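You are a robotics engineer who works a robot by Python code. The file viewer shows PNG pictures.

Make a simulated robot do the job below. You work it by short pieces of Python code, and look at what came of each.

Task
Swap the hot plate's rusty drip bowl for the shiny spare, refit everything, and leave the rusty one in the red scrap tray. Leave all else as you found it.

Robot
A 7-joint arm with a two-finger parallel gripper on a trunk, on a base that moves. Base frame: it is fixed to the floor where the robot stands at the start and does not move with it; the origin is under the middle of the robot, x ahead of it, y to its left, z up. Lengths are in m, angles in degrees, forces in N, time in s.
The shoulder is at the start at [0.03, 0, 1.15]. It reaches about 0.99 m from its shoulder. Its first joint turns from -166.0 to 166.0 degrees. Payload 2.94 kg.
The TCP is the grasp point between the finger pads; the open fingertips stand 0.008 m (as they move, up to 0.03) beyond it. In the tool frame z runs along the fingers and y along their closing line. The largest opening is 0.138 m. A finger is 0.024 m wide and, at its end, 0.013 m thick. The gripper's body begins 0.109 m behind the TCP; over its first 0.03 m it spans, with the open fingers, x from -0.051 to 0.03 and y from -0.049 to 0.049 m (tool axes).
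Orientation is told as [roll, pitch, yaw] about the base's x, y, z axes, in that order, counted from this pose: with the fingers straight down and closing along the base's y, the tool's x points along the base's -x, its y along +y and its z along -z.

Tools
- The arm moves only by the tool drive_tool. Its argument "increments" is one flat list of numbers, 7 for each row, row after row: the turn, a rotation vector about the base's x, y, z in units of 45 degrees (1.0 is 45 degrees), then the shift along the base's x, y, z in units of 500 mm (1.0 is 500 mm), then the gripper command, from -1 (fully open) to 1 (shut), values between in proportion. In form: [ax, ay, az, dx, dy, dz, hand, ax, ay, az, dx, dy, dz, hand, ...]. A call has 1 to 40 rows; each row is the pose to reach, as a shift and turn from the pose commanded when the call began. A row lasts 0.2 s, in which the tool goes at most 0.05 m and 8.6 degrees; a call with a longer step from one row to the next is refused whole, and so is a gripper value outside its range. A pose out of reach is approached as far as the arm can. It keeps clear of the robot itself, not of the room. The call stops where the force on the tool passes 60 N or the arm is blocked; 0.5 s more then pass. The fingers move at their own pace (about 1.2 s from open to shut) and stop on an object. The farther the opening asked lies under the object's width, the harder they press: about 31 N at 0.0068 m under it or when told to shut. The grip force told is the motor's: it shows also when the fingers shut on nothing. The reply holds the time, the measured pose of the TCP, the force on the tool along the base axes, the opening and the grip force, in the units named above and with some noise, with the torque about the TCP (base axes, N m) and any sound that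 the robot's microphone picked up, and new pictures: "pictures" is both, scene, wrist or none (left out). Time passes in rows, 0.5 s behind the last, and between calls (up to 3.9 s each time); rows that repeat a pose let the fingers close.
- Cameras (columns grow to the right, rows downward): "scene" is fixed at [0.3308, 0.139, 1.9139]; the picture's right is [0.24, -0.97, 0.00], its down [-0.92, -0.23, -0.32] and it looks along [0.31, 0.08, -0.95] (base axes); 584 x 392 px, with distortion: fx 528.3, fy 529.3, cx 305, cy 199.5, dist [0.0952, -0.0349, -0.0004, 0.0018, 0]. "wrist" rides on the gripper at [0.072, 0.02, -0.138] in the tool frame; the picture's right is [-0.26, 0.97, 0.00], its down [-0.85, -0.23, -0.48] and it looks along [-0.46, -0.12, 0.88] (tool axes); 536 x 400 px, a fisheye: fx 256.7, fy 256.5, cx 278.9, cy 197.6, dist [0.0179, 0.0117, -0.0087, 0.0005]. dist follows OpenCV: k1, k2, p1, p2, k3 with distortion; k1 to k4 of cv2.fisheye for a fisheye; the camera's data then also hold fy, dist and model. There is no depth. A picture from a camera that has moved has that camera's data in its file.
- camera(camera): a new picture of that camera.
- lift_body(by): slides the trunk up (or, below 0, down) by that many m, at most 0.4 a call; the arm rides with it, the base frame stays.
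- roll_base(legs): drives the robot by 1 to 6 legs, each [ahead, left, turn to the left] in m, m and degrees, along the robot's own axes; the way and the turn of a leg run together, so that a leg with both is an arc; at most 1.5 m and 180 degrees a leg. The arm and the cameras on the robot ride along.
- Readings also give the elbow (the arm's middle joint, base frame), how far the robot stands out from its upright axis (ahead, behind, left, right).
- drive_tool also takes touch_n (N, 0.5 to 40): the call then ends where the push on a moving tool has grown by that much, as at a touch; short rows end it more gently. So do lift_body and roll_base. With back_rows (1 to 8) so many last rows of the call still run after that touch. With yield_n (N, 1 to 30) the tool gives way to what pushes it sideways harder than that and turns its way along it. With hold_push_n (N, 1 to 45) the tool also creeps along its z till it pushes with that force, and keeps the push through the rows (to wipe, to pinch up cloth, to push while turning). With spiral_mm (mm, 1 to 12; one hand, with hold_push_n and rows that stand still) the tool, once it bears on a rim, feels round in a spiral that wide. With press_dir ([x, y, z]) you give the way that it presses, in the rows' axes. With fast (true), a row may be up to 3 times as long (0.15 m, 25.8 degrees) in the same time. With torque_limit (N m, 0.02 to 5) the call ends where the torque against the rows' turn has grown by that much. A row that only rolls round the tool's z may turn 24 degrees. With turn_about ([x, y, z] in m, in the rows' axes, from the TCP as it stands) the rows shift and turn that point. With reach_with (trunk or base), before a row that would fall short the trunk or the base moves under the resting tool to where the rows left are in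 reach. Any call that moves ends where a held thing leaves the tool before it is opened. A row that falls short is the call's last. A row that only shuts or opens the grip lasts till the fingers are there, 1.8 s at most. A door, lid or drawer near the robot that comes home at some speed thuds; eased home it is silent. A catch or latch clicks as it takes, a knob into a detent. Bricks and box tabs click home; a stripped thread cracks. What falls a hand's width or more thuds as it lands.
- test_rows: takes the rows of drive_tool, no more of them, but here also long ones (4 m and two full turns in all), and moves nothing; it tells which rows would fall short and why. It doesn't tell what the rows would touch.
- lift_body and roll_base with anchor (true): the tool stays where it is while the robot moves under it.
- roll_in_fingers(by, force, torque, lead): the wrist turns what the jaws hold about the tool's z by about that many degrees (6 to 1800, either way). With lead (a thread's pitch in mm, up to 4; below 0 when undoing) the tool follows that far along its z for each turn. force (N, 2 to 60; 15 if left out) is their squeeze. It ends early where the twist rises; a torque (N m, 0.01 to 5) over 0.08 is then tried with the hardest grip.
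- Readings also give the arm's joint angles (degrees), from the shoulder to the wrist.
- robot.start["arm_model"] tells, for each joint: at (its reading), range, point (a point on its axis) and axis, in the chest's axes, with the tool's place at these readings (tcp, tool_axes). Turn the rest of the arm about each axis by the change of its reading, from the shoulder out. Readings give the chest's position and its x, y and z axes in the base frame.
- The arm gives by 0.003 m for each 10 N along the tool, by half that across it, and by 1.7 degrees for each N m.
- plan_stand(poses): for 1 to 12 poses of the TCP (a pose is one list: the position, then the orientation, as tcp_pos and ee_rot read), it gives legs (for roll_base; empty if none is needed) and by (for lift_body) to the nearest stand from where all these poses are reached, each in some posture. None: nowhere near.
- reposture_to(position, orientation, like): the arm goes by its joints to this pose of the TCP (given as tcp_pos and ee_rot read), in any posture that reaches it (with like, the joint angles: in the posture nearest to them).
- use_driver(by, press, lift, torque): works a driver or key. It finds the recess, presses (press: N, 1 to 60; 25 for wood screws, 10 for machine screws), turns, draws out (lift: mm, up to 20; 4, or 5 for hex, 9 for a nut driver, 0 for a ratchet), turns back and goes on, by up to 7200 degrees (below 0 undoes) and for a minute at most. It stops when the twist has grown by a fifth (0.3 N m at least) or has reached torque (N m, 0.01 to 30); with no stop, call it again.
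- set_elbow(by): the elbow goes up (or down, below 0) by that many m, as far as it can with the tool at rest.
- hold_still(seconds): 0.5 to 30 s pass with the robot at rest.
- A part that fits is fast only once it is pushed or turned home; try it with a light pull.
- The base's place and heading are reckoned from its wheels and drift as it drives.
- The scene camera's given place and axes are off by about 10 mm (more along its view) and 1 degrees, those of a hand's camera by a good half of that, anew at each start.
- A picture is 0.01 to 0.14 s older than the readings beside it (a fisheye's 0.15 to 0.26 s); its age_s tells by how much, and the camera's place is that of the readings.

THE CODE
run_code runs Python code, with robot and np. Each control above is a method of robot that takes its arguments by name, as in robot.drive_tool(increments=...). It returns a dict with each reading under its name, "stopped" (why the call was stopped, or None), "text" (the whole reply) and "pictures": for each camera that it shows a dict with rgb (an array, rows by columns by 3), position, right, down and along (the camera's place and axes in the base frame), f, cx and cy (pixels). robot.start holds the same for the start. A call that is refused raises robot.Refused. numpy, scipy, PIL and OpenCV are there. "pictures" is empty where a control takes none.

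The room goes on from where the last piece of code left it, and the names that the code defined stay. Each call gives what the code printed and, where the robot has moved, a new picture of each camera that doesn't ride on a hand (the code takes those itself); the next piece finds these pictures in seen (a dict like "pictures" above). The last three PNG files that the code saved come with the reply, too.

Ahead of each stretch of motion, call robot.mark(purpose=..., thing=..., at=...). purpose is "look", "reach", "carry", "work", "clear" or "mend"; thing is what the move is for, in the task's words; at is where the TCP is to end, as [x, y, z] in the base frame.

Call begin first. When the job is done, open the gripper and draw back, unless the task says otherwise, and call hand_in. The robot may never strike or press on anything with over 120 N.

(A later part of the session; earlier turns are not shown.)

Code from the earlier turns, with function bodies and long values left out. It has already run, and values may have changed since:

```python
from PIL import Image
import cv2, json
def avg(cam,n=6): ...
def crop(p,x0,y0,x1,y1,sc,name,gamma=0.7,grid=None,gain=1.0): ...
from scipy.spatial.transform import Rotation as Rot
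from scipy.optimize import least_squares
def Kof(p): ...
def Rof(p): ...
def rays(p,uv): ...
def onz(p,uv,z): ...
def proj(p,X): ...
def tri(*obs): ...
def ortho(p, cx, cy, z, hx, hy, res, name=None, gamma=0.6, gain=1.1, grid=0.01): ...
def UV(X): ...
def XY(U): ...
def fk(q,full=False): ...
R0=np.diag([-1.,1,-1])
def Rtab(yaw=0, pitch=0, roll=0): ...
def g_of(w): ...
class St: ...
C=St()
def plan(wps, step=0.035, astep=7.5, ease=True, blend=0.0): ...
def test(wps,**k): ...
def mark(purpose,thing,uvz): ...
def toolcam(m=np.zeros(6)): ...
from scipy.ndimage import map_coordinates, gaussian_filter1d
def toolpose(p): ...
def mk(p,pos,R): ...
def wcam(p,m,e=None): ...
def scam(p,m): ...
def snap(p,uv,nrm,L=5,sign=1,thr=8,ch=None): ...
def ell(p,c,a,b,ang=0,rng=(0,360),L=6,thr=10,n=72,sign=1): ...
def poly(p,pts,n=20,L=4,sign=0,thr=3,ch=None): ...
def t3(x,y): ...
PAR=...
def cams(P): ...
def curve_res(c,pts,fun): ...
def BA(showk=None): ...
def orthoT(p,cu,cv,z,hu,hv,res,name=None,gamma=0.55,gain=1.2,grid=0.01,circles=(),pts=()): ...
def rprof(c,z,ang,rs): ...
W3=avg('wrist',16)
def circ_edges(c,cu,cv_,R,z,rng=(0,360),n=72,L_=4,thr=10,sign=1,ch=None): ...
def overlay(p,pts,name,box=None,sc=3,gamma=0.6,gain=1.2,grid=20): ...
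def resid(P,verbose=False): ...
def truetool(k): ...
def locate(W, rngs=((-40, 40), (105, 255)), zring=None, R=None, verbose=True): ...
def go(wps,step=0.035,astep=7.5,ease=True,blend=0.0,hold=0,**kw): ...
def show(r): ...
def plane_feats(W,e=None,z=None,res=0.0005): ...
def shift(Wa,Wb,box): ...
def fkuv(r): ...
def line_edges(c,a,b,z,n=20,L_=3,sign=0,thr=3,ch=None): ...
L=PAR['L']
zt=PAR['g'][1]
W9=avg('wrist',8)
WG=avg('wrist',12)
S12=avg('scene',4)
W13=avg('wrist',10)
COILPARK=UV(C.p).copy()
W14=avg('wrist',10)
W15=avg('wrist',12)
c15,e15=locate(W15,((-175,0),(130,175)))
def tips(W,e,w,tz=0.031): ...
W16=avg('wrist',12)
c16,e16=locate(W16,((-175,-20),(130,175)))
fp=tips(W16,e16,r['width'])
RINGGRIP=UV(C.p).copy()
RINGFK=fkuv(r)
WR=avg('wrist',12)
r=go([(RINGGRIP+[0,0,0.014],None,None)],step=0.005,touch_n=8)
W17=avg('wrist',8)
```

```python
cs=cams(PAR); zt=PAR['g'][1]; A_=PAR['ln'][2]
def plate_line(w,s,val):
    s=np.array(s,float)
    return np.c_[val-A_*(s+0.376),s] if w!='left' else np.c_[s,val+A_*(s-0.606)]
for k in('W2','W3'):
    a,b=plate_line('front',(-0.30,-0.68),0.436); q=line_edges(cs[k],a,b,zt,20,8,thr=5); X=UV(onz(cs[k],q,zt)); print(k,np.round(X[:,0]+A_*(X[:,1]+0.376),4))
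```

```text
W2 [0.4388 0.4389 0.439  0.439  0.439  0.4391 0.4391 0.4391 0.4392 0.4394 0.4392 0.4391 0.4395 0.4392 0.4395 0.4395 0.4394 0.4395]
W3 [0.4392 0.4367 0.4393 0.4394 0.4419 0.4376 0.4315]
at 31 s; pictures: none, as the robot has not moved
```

```python
UF=0.4392
def platecolor(c,uv):
    uv=np.array(uv).reshape(-1,2); col=np.stack([map_coordinates(c['rgb'][...,k],[uv[:,1],uv[:,0]],order=1) for k in range(3)],1)
    return (col[:,0]>105)&(col[:,0]/col[:,2]>1.3)&(col[:,0]/col[:,2]<1.95)
def locate2(W,verbose=True,dbg=None):
    zt=PAR['g'][1]; h=PAR['g'][2]; Rr=PAR['g'][0]; e=np.zeros(6); e[:3]=XY([0,-0.0015,-0.001])
    spec=[('back',(-0.275,-0.70),PAR['ln'][0],[-1,0]),('front',(-0.275,-0.70),UF,[1,0]),('left',(0.455,0.695),PAR['ln'][1],[0,-1])]
    for it in range(3):
        c=wcam(W,PAR['m'],e); Ls=[5,3,2][it]; D=[]; cp=UV(c['position'])
        for w,s,val,inn in spec:
            if (w=='left' and cp[1]>-0.262) or (w=='front' and cp[0]<0.45): continue
            a,b=plate_line(w,s,val); q=line_edges(c,a,b,zt,40,Ls,thr=6)
            if len(q): q=q[platecolor(c,proj(c,onz(c,q,zt).reshape(-1,3)+XY(np.r_[inn,0]*0.006)))]
            if len(q)>2: D.append((w,q,val))
        qr=circ_edges(c,*PAR['R'],Rr,zt+0.002,(0,360),60,Ls).reshape(-1,2)
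        if len(qr)>2:
            X=UV(onz(c,qr,zt)); X[:,:2]+=(X[:,:2]-PAR['R'])*0.08; qr=qr[platecolor(c,proj(c,XY(X)))]
        # printed text as point features
        TP=[]
        for (u,v,hu,hv),T in TXT:
            I=orthoT(c,u,v,zt,hu+0.006,hv+0.006,0.00025,grid=0).astype(np.float32).mean(2); m=cv2.matchTemplate(I,T,cv2.TM_CCOEFF_NORMED); _,mx,_,(j,i)=cv2.minMaxLoc(m)
            if mx>0.75: TP.append((XY([u,v,zt]),proj(c,XY([u+0.006-i*0.00025,v+0.006-j*0.00025,zt]))[0]))
        def res(e):
            c=wcam(W,PAR['m'],e); o=[e/np.r_[[0.003]*3,[0.002]*3]]
            for w,q,val in D:
                def f(c,q):
                    X=UV(onz(c,q,zt)); return X[:,0]+A_*(X[:,1]+0.376)-val if w!='left' else X[:,1]-A_*(X[:,0]-0.606)-val
                o.append(curve_res(c,q,f)/0.5)
            if len(qr)>2:
                f=lambda c,q: np.minimum(np.linalg.norm(UV(onz(c,q,zt+0.001))[:,:2]-PAR['R'],axis=1),np.linalg.norm(UV(onz(c,q,zt+h))[:,:2]-PAR['R'],axis=1))-Rr
                o.append(curve_res(c,qr,f)/0.5)
            for X,uv in TP: o+= [(proj(c,X)[0]-uv)/0.5]*5
            return np.concatenate(o)
        s=least_squares(res,e,loss='soft_l1',x_scale=0.001); e=s.x
    if verbose: print('true tcp',UV(toolpose(W)[0]+e[:3]),'rot err',np.degrees(UV(e[3:])).round(2),'med',np.median(np.abs(s.fun)).round(2),[(w,len(q)) for w,q,_ in D],len(qr),len(TP))
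    return wcam(W,PAR['m'],e),e
TXT=[(b,orthoT(cs['W2'],b[0],b[1],zt,b[2],b[3],0.00025,grid=0).astype(np.float32).mean(2)) for b in[(0.468,-0.409,0.008,0.021),(0.5095,-0.4565,0.006,0.013)]]
for W in (W3,W9,WG,W15,W16,WR,W17): c,e=locate2(W)
def ringfit(c,rngs,z=None,R=None,c0=None,thr=10,sign=1,ch=None,L0=7):
    z=z or zt+0.003; R=R or PAR['g'][0]; x=np.r_[PAR['L'] if c0 is None else c0,R]
    for Ls in(L0,3):
        q=np.vstack([circ_edges(c,*x,z,rg,int((rg[1]-rg[0])/3),Ls,thr,sign,ch).reshape(-1,2) for rg in rngs]); X=UV(onz(c,q,z))[:,:2]
        s=least_squares(lambda x:(np.linalg.norm(X-x[:2],axis=1)-x[2])/0.0004,x,loss='soft_l1',x_scale=0.001); x=s.x
    return x,len(q),round(float(np.median(np.abs(s.fun))*0.4),2)
S17=avg('scene',6)
for W in(W15,W17): print(ringfit(locate2(W,False)[0],((-175,-20),(125,178))))
for S in(S12,S17): print(ringfit(scam(S,PAR['s']),((-90,-25),(95,165))))
Image.fromarray(np.hstack([orthoT(locate2(W,False)[0],L[0],L[1],zt+0.003,0.11,0.11,0.00027,circles=[(L[0],L[1],0.0945)],grid=0.02) for W in(W15,W17)])).save('a.png')
```

```text
true tcp [ 0.5987 -0.3686  0.9059] rot err [ 0.28  0.13 -0.11] med 0.38 [('back', 28), ('front', 9), ('left', 21)] 41 1
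true tcp [ 0.5137 -0.3693  0.9029] rot err [ 0.12 -0.05 -0.01] med 0.21 [('back', 26), ('left', 40)] 46 2
true tcp [ 0.5137 -0.368   0.9024] rot err [ 0.03 -0.08 -0.01] med 0.29 [('back', 26), ('left', 40)] 49 2
code35:5: RuntimeWarning: invalid value encountered in divide
  return (col[:,0]>105)&(col[:,0]/col[:,2]>1.3)&(col[:,0]/col[:,2]<1.95)
true tcp [ 0.6017 -0.2804  0.9105] rot err [0.27 0.01 0.05] med 0.34 [('back', 33), ('front', 12)] 44 2
true tcp [ 0.6005 -0.2814  0.8997] rot err [ 0.04  0.   -0.1 ] med 0.2 [('back', 34), ('front', 10)] 36 2
true tcp [ 0.6008 -0.2805  0.9016] rot err [-0.02 -0.04 -0.08] med 0.27 [('back', 31), ('front', 11)] 36 2
true tcp [ 0.6006 -0.2808  0.9148] rot err [ 0.21  0.04 -0.  ] med 0.35 [('back', 31), ('front', 13)] 46 2
(array([ 0.6012, -0.3678,  0.095 ]), 68, 0.13)
(array([ 0.6034, -0.3677,  0.0951]), 68, 0.21)
(array([ 0.6003, -0.3681,  0.0949]), 44, 0.12)
(array([ 0.6027, -0.367 ,  0.0948]), 40, 0.19)
at 31 s; pictures: a.png
```

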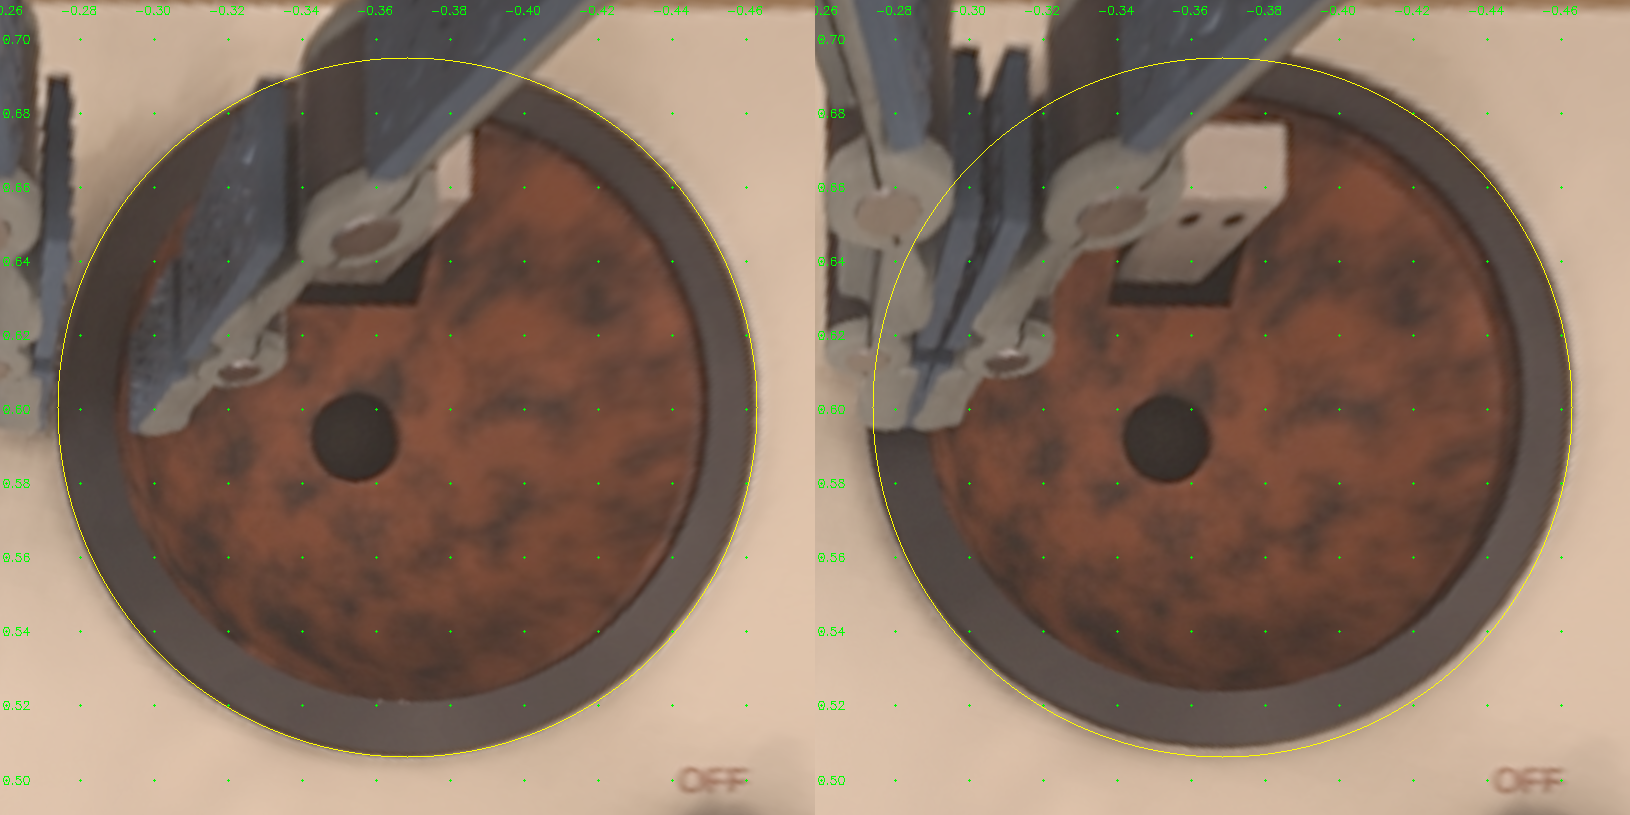

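```python
mark('mend','trim ring (grip anew after slip)',[0.604,-0.2813,0.900])
r=go([([0.604,-0.2813,0.911],None,g_of(0.021)),([0.604,-0.2813,0.894],None,None)],step=0.003,touch_n=4)
print(fkuv(r))
W18=avg('wrist',12); c18,e18=locate2(W18); rf=ringfit(c18,((-175,-20),(125,178))); print(rf)
fp=tips(W18,e18,r['width']); print(fp,np.linalg.norm(fp[:,:2]-rf[0][:2],axis=1))
Image.fromarray(np.hstack([crop(W,200,110,320,225,7,'a.png',0.6,10,1.6) for W in(W16,W18)])).save('a.png')
```

```text
t 33.5 uvz [ 0.603  -0.2811  0.8994] rot [0.0, 0.0, 31.0] F [ 0.3 -0.2  1. ] T [-0.04 -0.   -0.02] w 0.021 gf 0.1
   q [58.6, 52.2, 37.6, 85.2, -36.0, 55.0, -10.1] chest z 1.1502
   >> stopped in row 9: the force on the tool changed by as much as was asked; the commanded pose now lies on the row's line, as far along as the tool got
   cmd [ 0.604  -0.2813  0.8994]
[ 0.605  -0.2822  0.8995]
true tcp [ 0.6032 -0.2815  0.8986] rot err [ 0.08  0.12 -0.09] med 0.23 [('back', 34), ('front', 10)] 36 2
(array([ 0.6035, -0.3678,  0.0952]), 68, 0.31)
[[ 0.615  -0.2921  0.8676]
 [ 0.6153 -0.2711  0.8676]
 [ 0.591  -0.2918  0.8677]
 [ 0.5913 -0.2708  0.8677]] [0.0765 0.0974 0.077  0.0977]
at 34 s; pictures: scene, a.png
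```

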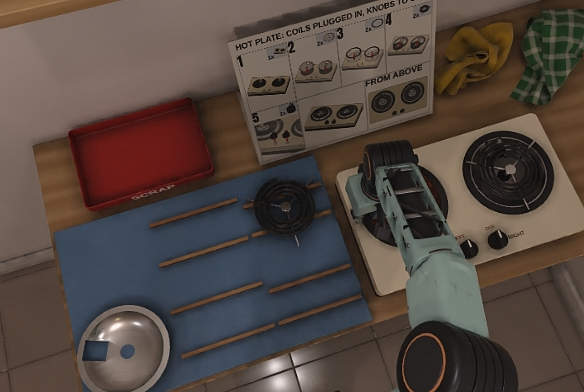

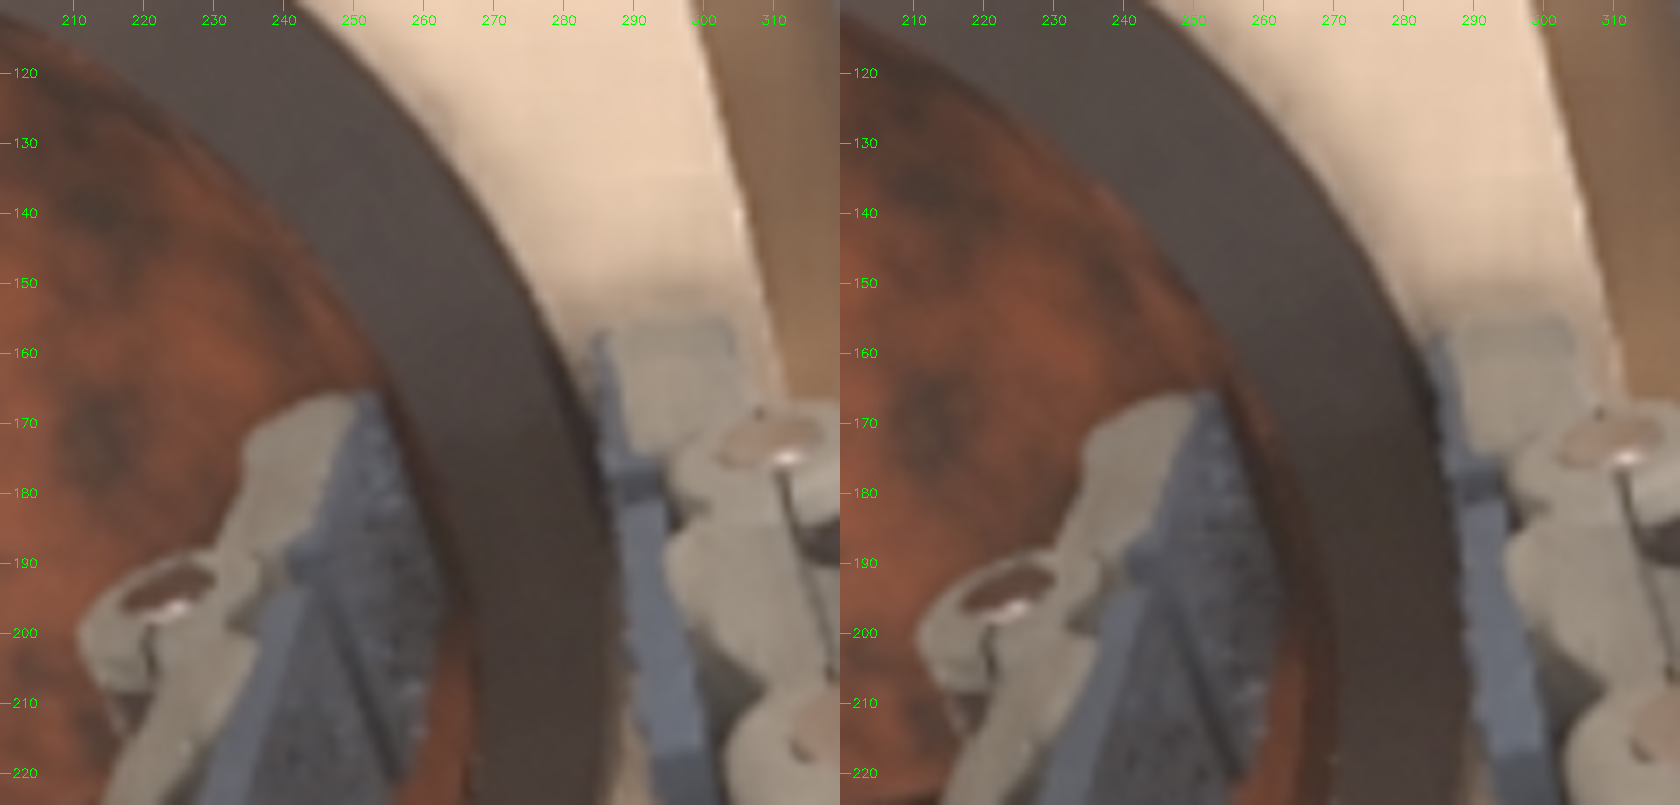

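```python
r=go([(UV(C.p)+[0,0.0008,0],None,g_of(0.0146))],hold=3)
print(fkuv(r))
W19=avg('wrist',12); c19,e19=locate2(W19); rf=ringfit(c19,((-175,-20),(125,178))); print(rf)
Image.fromarray(np.hstack([crop(W,200,110,320,225,7,'a.png',0.6,10,1.6) for W in(W18,W19)])).save('a.png')
```

```text
t 34.7 uvz [ 0.6045 -0.2825  0.9   ] rot [-0.4, 0.1, 31.0] F [ 0.4 -4.1  1.3] T [-0.13  0.02 -0.04] w 0.0171 gf 5.3
   q [58.5, 52.1, 37.4, 85.4, -36.2, 54.9, -9.9] chest z 1.1503
   >> mean force: [1.45, -3.03, 1.0]
   cmd [ 0.604  -0.2805  0.8994]
[ 0.6039 -0.2827  0.8989]
true tcp [ 0.6028 -0.2825  0.899 ] rot err [-0.01  0.04 -0.08] med 0.32 [('back', 33), ('front', 10)] 36 2
(array([ 0.6005, -0.3685,  0.095 ]), 68, 0.13)
at 35 s; pictures: scene, a.png
```

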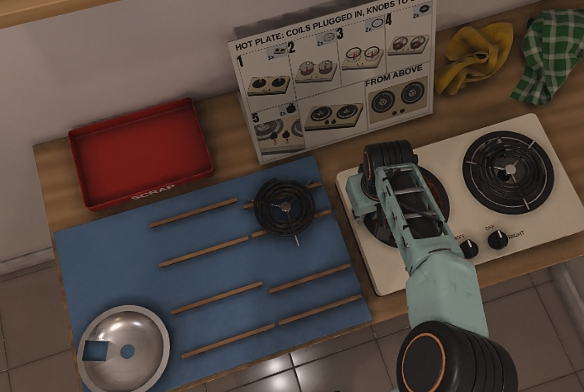

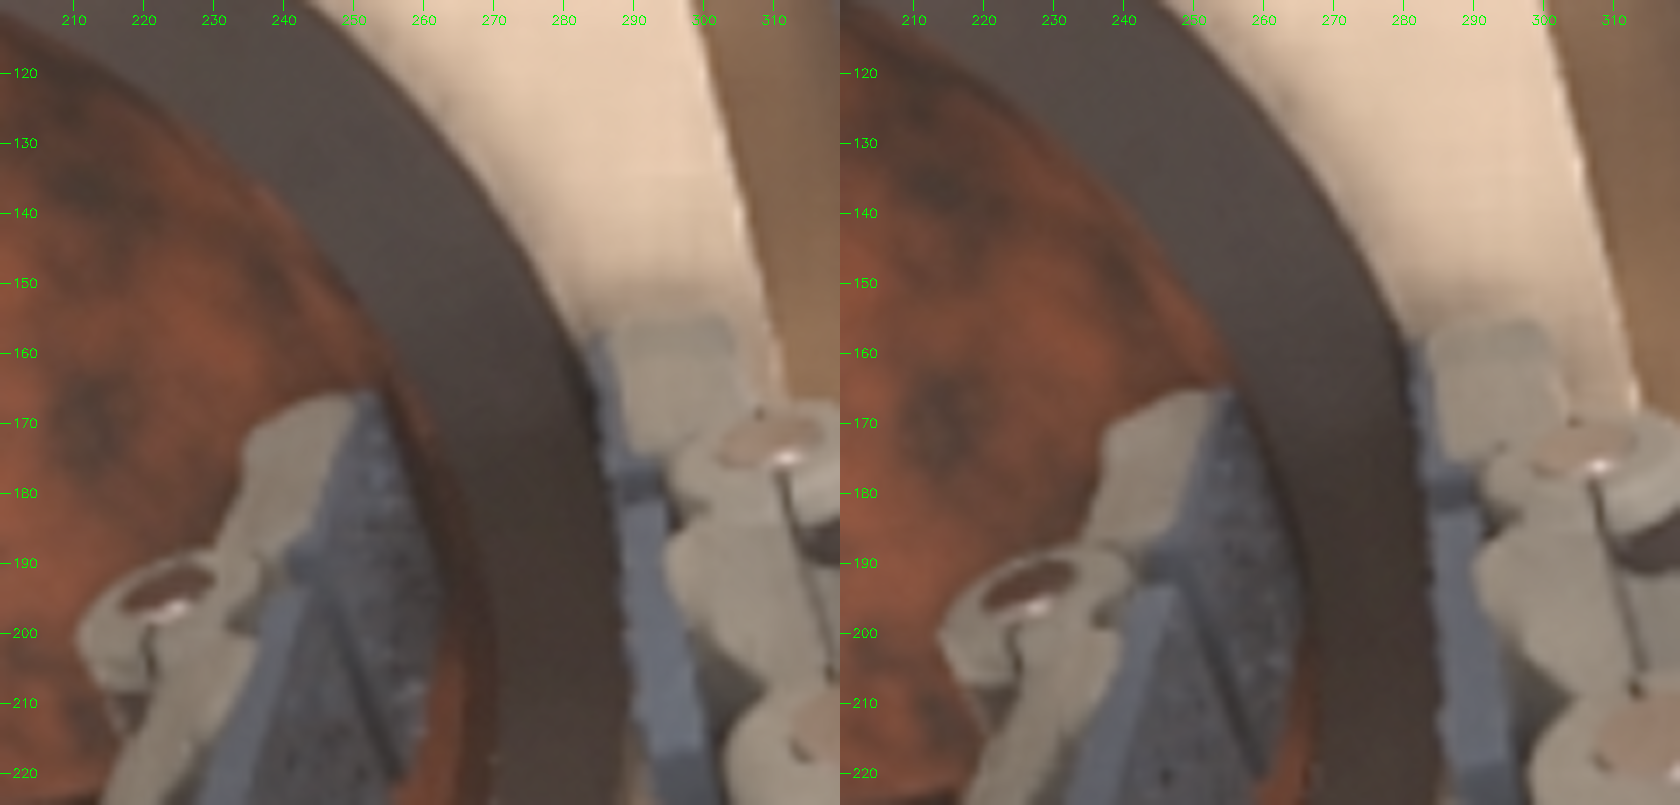

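```python
r=go([([0.6035,-0.2812,0.9004],None,None)],hold=2)
print(fkuv(r))
W20=avg('wrist',12); c20,e20=locate2(W20); rf=ringfit(c20,((-175,-20),(125,178))); print(rf)
Image.fromarray(np.hstack([crop(W,200,110,320,225,7,'a.png',0.6,10,1.6) for W in(W19,W20)])).save('a.png')
```

```text
t 35.4 uvz [ 0.6045 -0.2825  0.9001] rot [-0.3, 0.1, 31.0] F [-0.3 -3.3  0.9] T [-0.12  0.   -0.02] w 0.0171 gf 5.0
   q [58.5, 52.1, 37.5, 85.3, -36.1, 55.0, -10.0] chest z 1.1503
   >> mean force: [1.12, -2.92, 0.66]
   cmd [ 0.6035 -0.2812  0.9004]
[ 0.6046 -0.2822  0.8996]
true tcp [ 0.6027 -0.2825  0.8991] rot err [-0.05  0.05 -0.05] med 0.34 [('back', 33), ('front', 10)] 36 2
(array([ 0.6005, -0.3686,  0.095 ]), 68, 0.13)
at 35 s; pictures: scene, a.png
```

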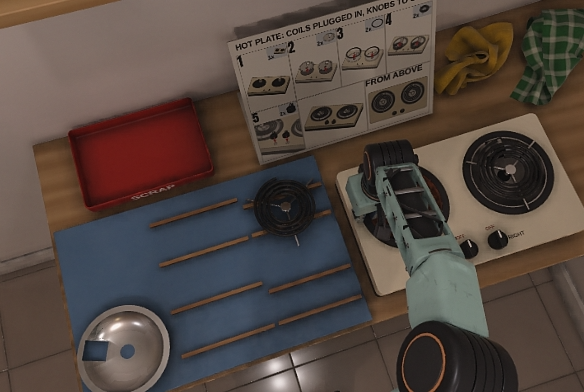

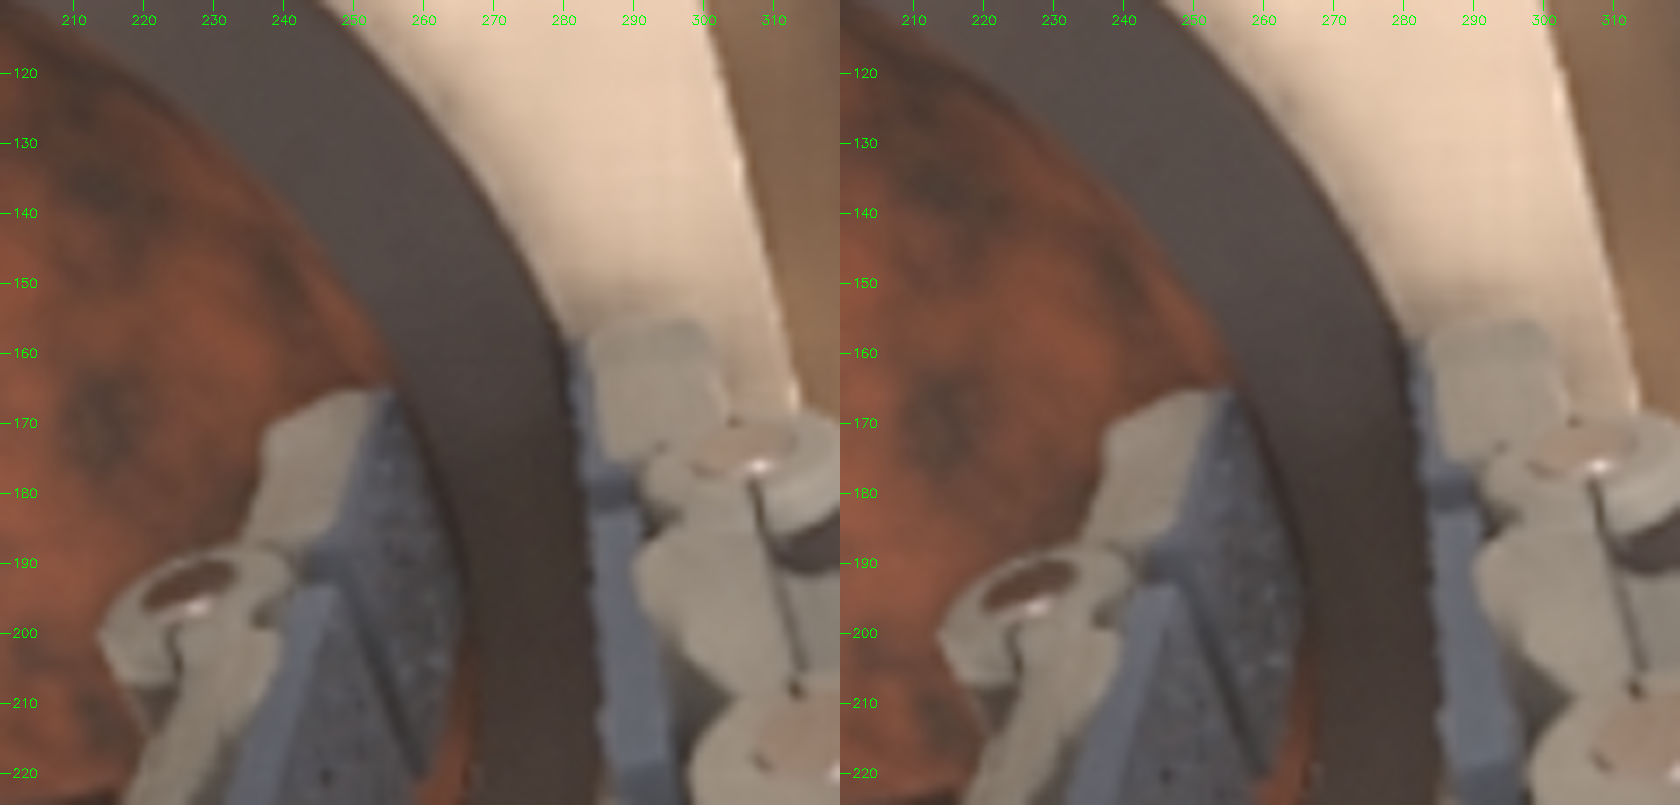

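```python
mark('carry','trim ring to the rails on the mat',[0.503,0.147,0.845])
r=go([([0.6035,-0.2820,0.9035],None,None)],step=0.002,hold=2)
print(fkuv(r))
W21=avg('wrist',12); c21,e21=locate2(W21)
RB=dict(hole=(158,168,198,208),ringnear=(225,105,275,150),ringfar=(66,150,100,215),ringfront=(120,72,190,115),text=(50,50,90,90))
for k,b in RB.items(): print(k,shift(W20,W21,b))
Image.fromarray(np.hstack([crop(W,55,55,330,310,3,'a.png',0.6,20,1.3) for W in(W20,W21)])).save('a.png')
```

```text
t 36.5 uvz [ 0.6037 -0.2821  0.9029] rot [0.0, 0.0, 31.0] F [0.3 0.4 0.3] T [ 0.01 -0.06  0.01] w 0.0166 gf 5.3
   q [58.7, 51.9, 37.7, 85.1, -35.8, 55.4, -10.4] chest z 1.1503
   >> mean force: [-0.22, 0.02, 0.0]
   cmd [ 0.6035 -0.282   0.9035]
[ 0.6046 -0.2829  0.903 ]
true tcp [ 0.6031 -0.2816  0.9016] rot err [-0.06 -0.04 -0.2 ] med 0.29 [('back', 33), ('front', 11)] 36 2
hole [ 0.62 -0.55]
ringnear [ 0.16 -0.3 ]
ringfar [ 1.16 -0.92]
ringfront [ 0.43 -0.15]
text [ 0.95 -0.25]
at 37 s; pictures: scene, a.png
```

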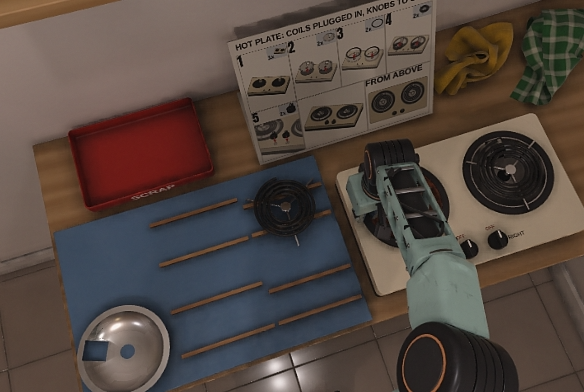

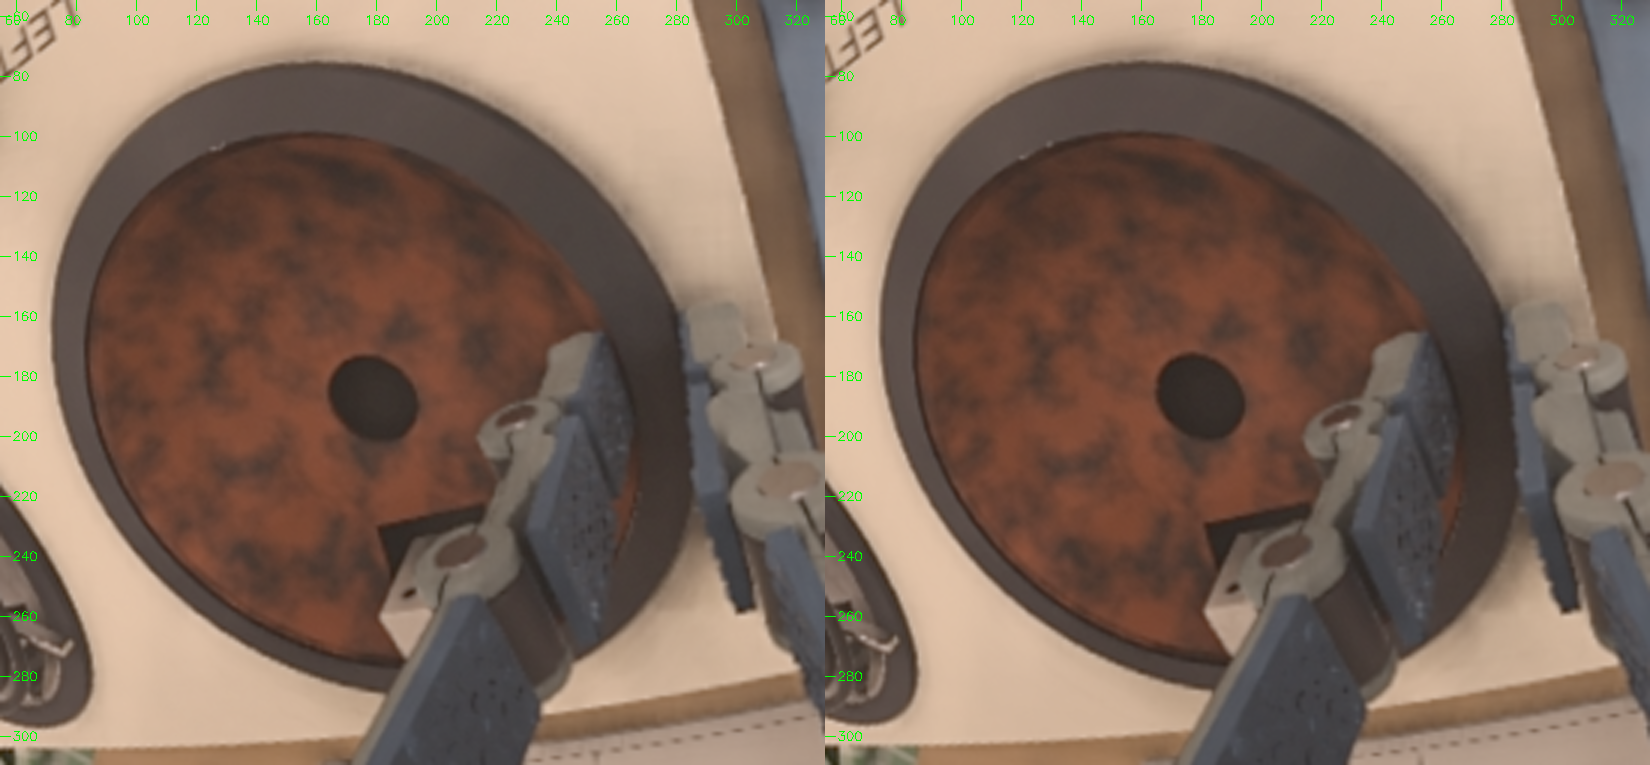

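```python
r=go([(None,None,g_of(0.0115))])
if r['width']>0.013 and not r['stopped']:
    W22=avg('wrist',8)
    r=go([([0.6035,-0.2820,0.918],None,None)],step=0.005,hold=1)
    W23=avg('wrist',8)
    for k,b in RB.items(): print(k,shift(W20,W22,b),shift(W20,W23,b))
    Image.fromarray(np.hstack([crop(W,55,55,330,310,3,'a.png',0.6,20,1.3) for W in(W22,W23)])).save('a.png')
```

```text
t 37.5 uvz [ 0.6037 -0.2822  0.9027] rot [-0.1, 0.0, 31.0] F [ 0.1 -0.6 -0.8] T [0.03 0.01 0.03] w 0.016 gf 17.8
   q [58.6, 51.9, 37.6, 85.2, -35.9, 55.3, -10.3] chest z 1.1503
   >> mean force: [-0.05, 0.13, -0.26]
   cmd [ 0.6035 -0.282   0.9035]
t 38.8 uvz [ 0.6038 -0.2812  0.9177] rot [-0.2, 0.0, 31.0] F [ 0.3  0.3 -1. ] T [ 0.03 -0.02 -0.01] w 0.016 gf 16.7
   q [58.9, 50.5, 38.1, 85.2, -35.0, 56.5, -10.8] chest z 1.1503
   cmd [ 0.6035 -0.282   0.918 ]
hole [ 1.03 -1.64] [ 5.66 -7.29]
ringnear [-0.41  0.18] [-0.91  2.39]
ringfar [ 2.07 -1.47] [1.91 0.47]
ringfront [0.63 0.16] [0.46 3.21]
text [ 2.69 -0.86] [5.15 4.31]
at 39 s; pictures: scene, a.png
```

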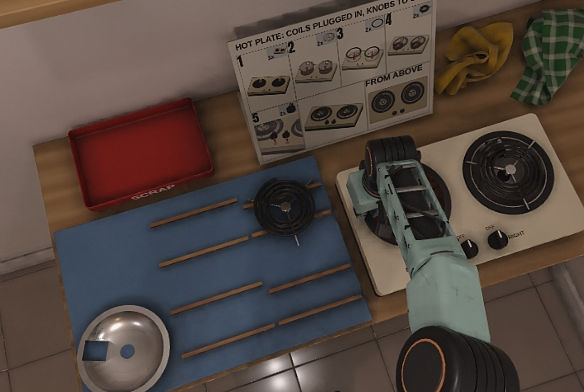

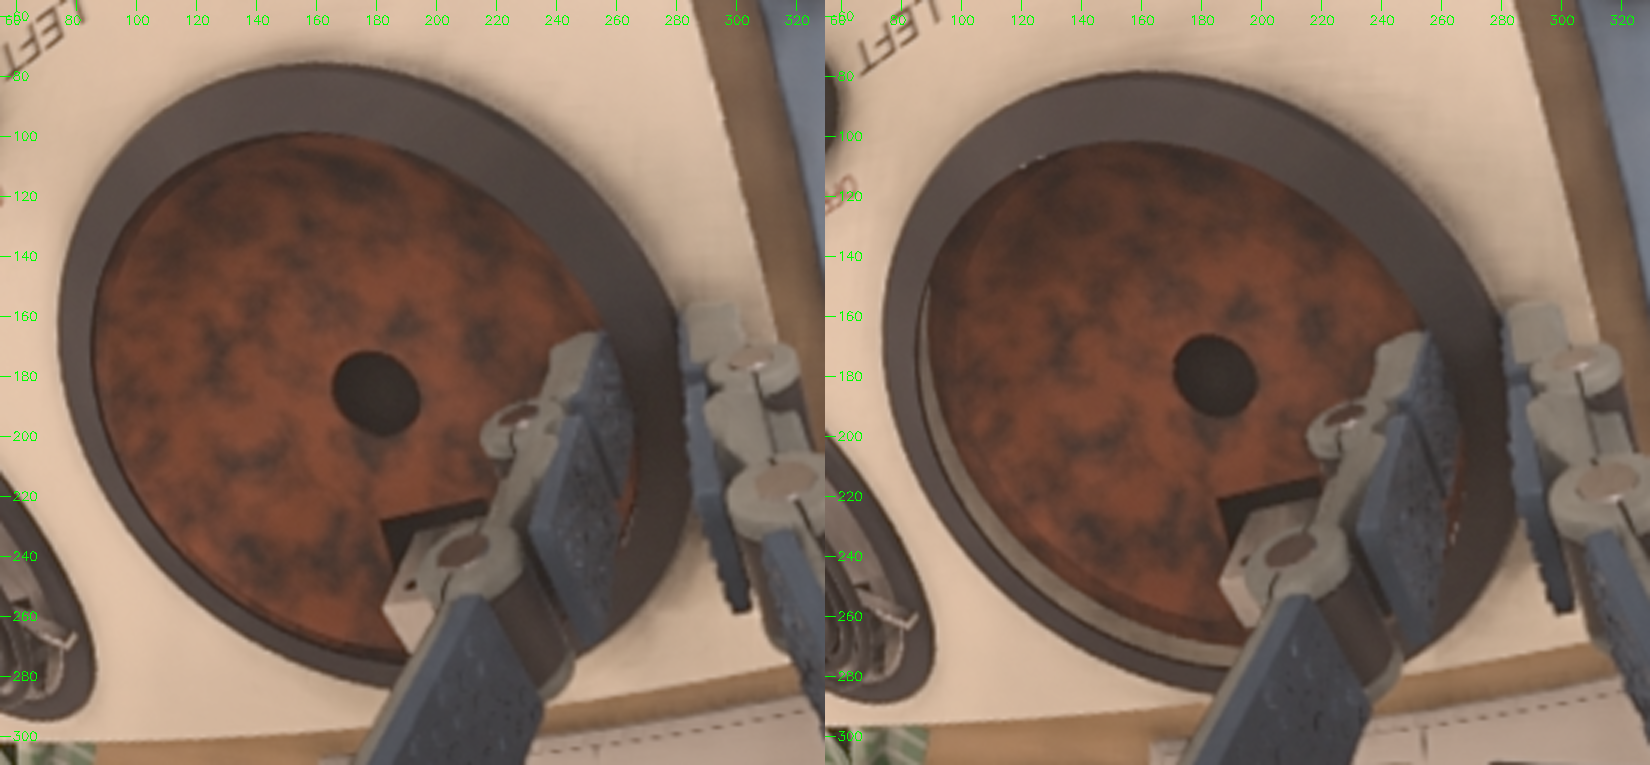

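```python
def circle3d(x,R,t,dz=0):
    Rm=Rot.from_rotvec([x[3],x[4],0]).as_matrix(); return np.c_[R*np.cos(t),R*np.sin(t),np.full(len(t),dz)]@Rm.T+x[:3]
def heldcam(W): # camera in a frame at the TCP: a = ahead (-tool x), b = tool y, c = up (-tool z)
    tc=toolcam(PAR['m']); return mk(W,R0@tc['position'],R0@Rof(tc))
def heldfit(W,R,x0,rngs,thr=8,sign=1,ch=None,grip=None,Ls=(7,4,2.5),name=None):
    c=heldcam(W); x=np.array(x0,float)
    for L_ in Ls:
        t=np.radians(np.concatenate([np.arange(a,b,3.) for a,b in rngs])); uv=proj(c,circle3d(x,R,t)); nr=proj(c,circle3d(x,R+.001,t))-uv; nr/=np.linalg.norm(nr,axis=1)[:,None]
        q=snap(c,uv,nr,L_,sign,thr,ch)
        def res(x):
            n=Rot.from_rotvec([x[3],x[4],0]).as_matrix()[:,2]
            def f(c,q):
                d=rays(c,q); X=c['position']+d*(((x[:3]-c['position'])@n)/(d@n))[:,None]; return np.linalg.norm(X-x[:3],axis=1)-R
            o=curve_res(c,q,f)/0.4
            return o if grip is None else np.r_[o,[(np.array([0,0,grip])-x[:3])@n/0.0007]*3]
        s=least_squares(res,x,loss='soft_l1',x_scale=0.001); x=s.x
    print('centre',x[:3],'tilt about a,b',np.degrees(x[3:]).round(2),len(q),np.median(np.abs(s.fun)).round(2))
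    if name: overlay(W,q,name)
    return x
for W in(W20,W23): xr=heldfit(W,0.0948,[0,-0.086,-0.030,0,0],((-180,-20),(120,180)),grip=-0.030)
tg=np.array([0.491-xr[0]+0.001,-0.135-xr[1]+0.0005,0.8505])
mark('carry','trim ring to the rails on the mat',tg)
r=go([([0.59,-0.25,0.926],None,None),([tg[0],tg[1],0.922],None,None),([tg[0],tg[1],0.866],None,None)],step=0.025,blend=0.012)
W24=avg('wrist',8); xr=heldfit(W24,0.0948,xr,((-180,-20),(120,180)),grip=-0.030,thr=3,name='a.png')
```

```text
centre [-0.0014 -0.0859 -0.0302] tilt about a,b [ 0.14 -0.15] 74 0.26
centre [ 0.0006 -0.0866 -0.0312] tilt about a,b [ 0.81 -0.13] 74 0.25
t 42.0 uvz [ 0.4918 -0.0477  0.8649] rot [0.3, 0.2, 31.0] F [ 0.2 -0.7 -0.6] T [0.04 0.02 0.  ] w 0.016 gf 16.5
   q [44.2, 34.0, 34.3, 128.9, -40.9, 28.4, 23.1] chest z 1.1502
   cmd [ 0.4914 -0.0479  0.866 ]
centre [ 0.0004 -0.0874 -0.0316] tilt about a,b [ 0.98 -0.58] 50 0.26
at 42 s; pictures: scene, a.png
```

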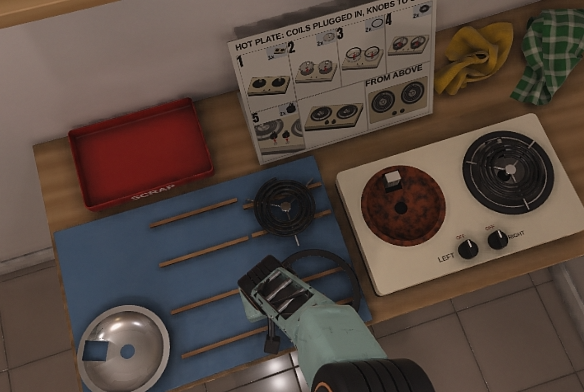

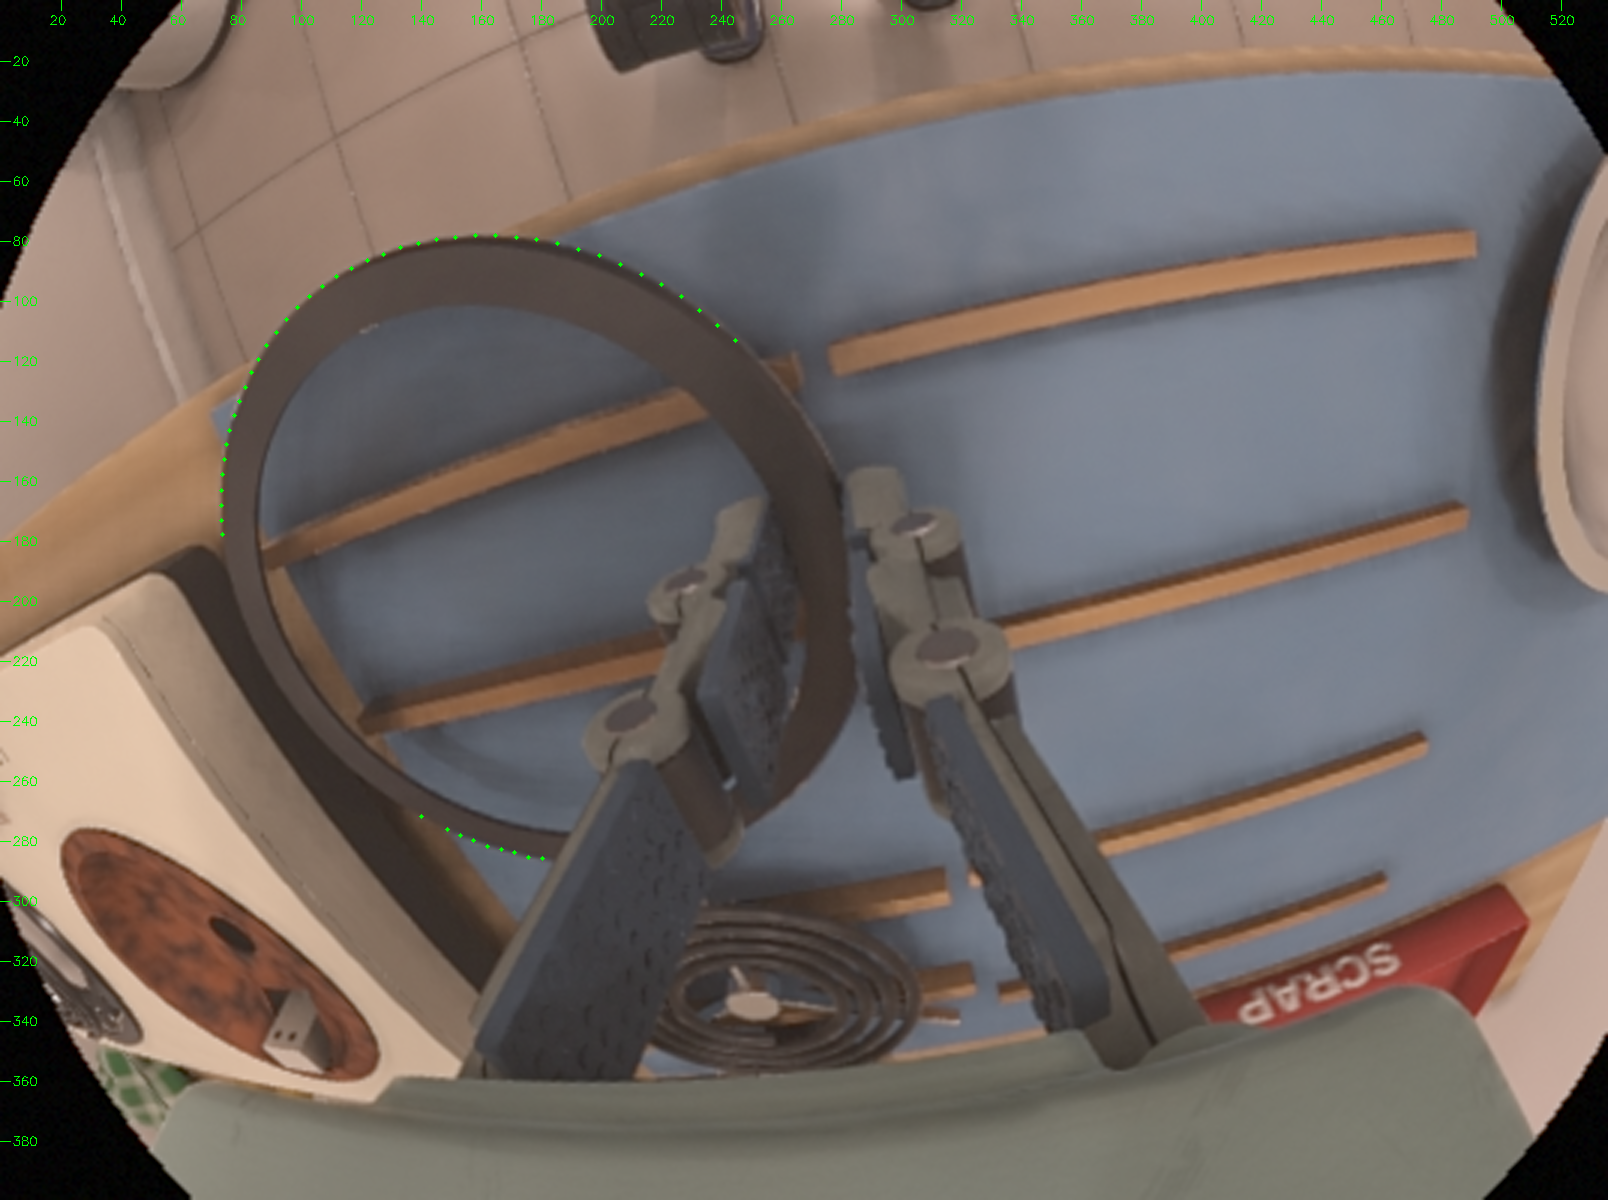

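```python
r=go([([tg[0],tg[1],0.845],None,None)],step=0.004,touch_n=3)
print(fkuv(r)); RINGPARK=UV(C.p).copy()
S25=avg('scene',12); W25=avg('wrist',12); cS=scam(S25,PAR['s'])
print(ringfit(cS,((0,360),),z=zt+0.0015,R=0.088))
orthoT(cS,L[0],L[1],zt+0.002,0.10,0.10,0.0002,'a.png',grid=0.01)
crop(W25,0,255,140,375,9,'b.png',0.6,10,1.3)
orthoT(cS,0.505,0.262,0.828,0.11,0.11,0.0002,'c.png',gamma=0.8,gain=1,grid=0.01)
```

```text
t 43.8 uvz [ 0.491  -0.0481  0.8482] rot [0.0, 0.2, 31.0] F [-0.  -0.8  0.6] T [ 0.01 -0.04 -0.02] w 0.0157 gf 17.0
   q [41.7, 35.9, 31.3, 128.7, -43.1, 26.4, 25.1] chest z 1.1501
   >> stopped in row 7: the force on the tool changed by as much as was asked; the commanded pose now lies on the row's line, as far along as the tool got
   cmd [ 0.4914 -0.0479  0.8482]
[ 0.4918 -0.0486  0.8492]
(array([ 0.6002, -0.3672,  0.0889]), 120, 0.2)
at 44 s; pictures: scene, a.png, b.png, c.png
```

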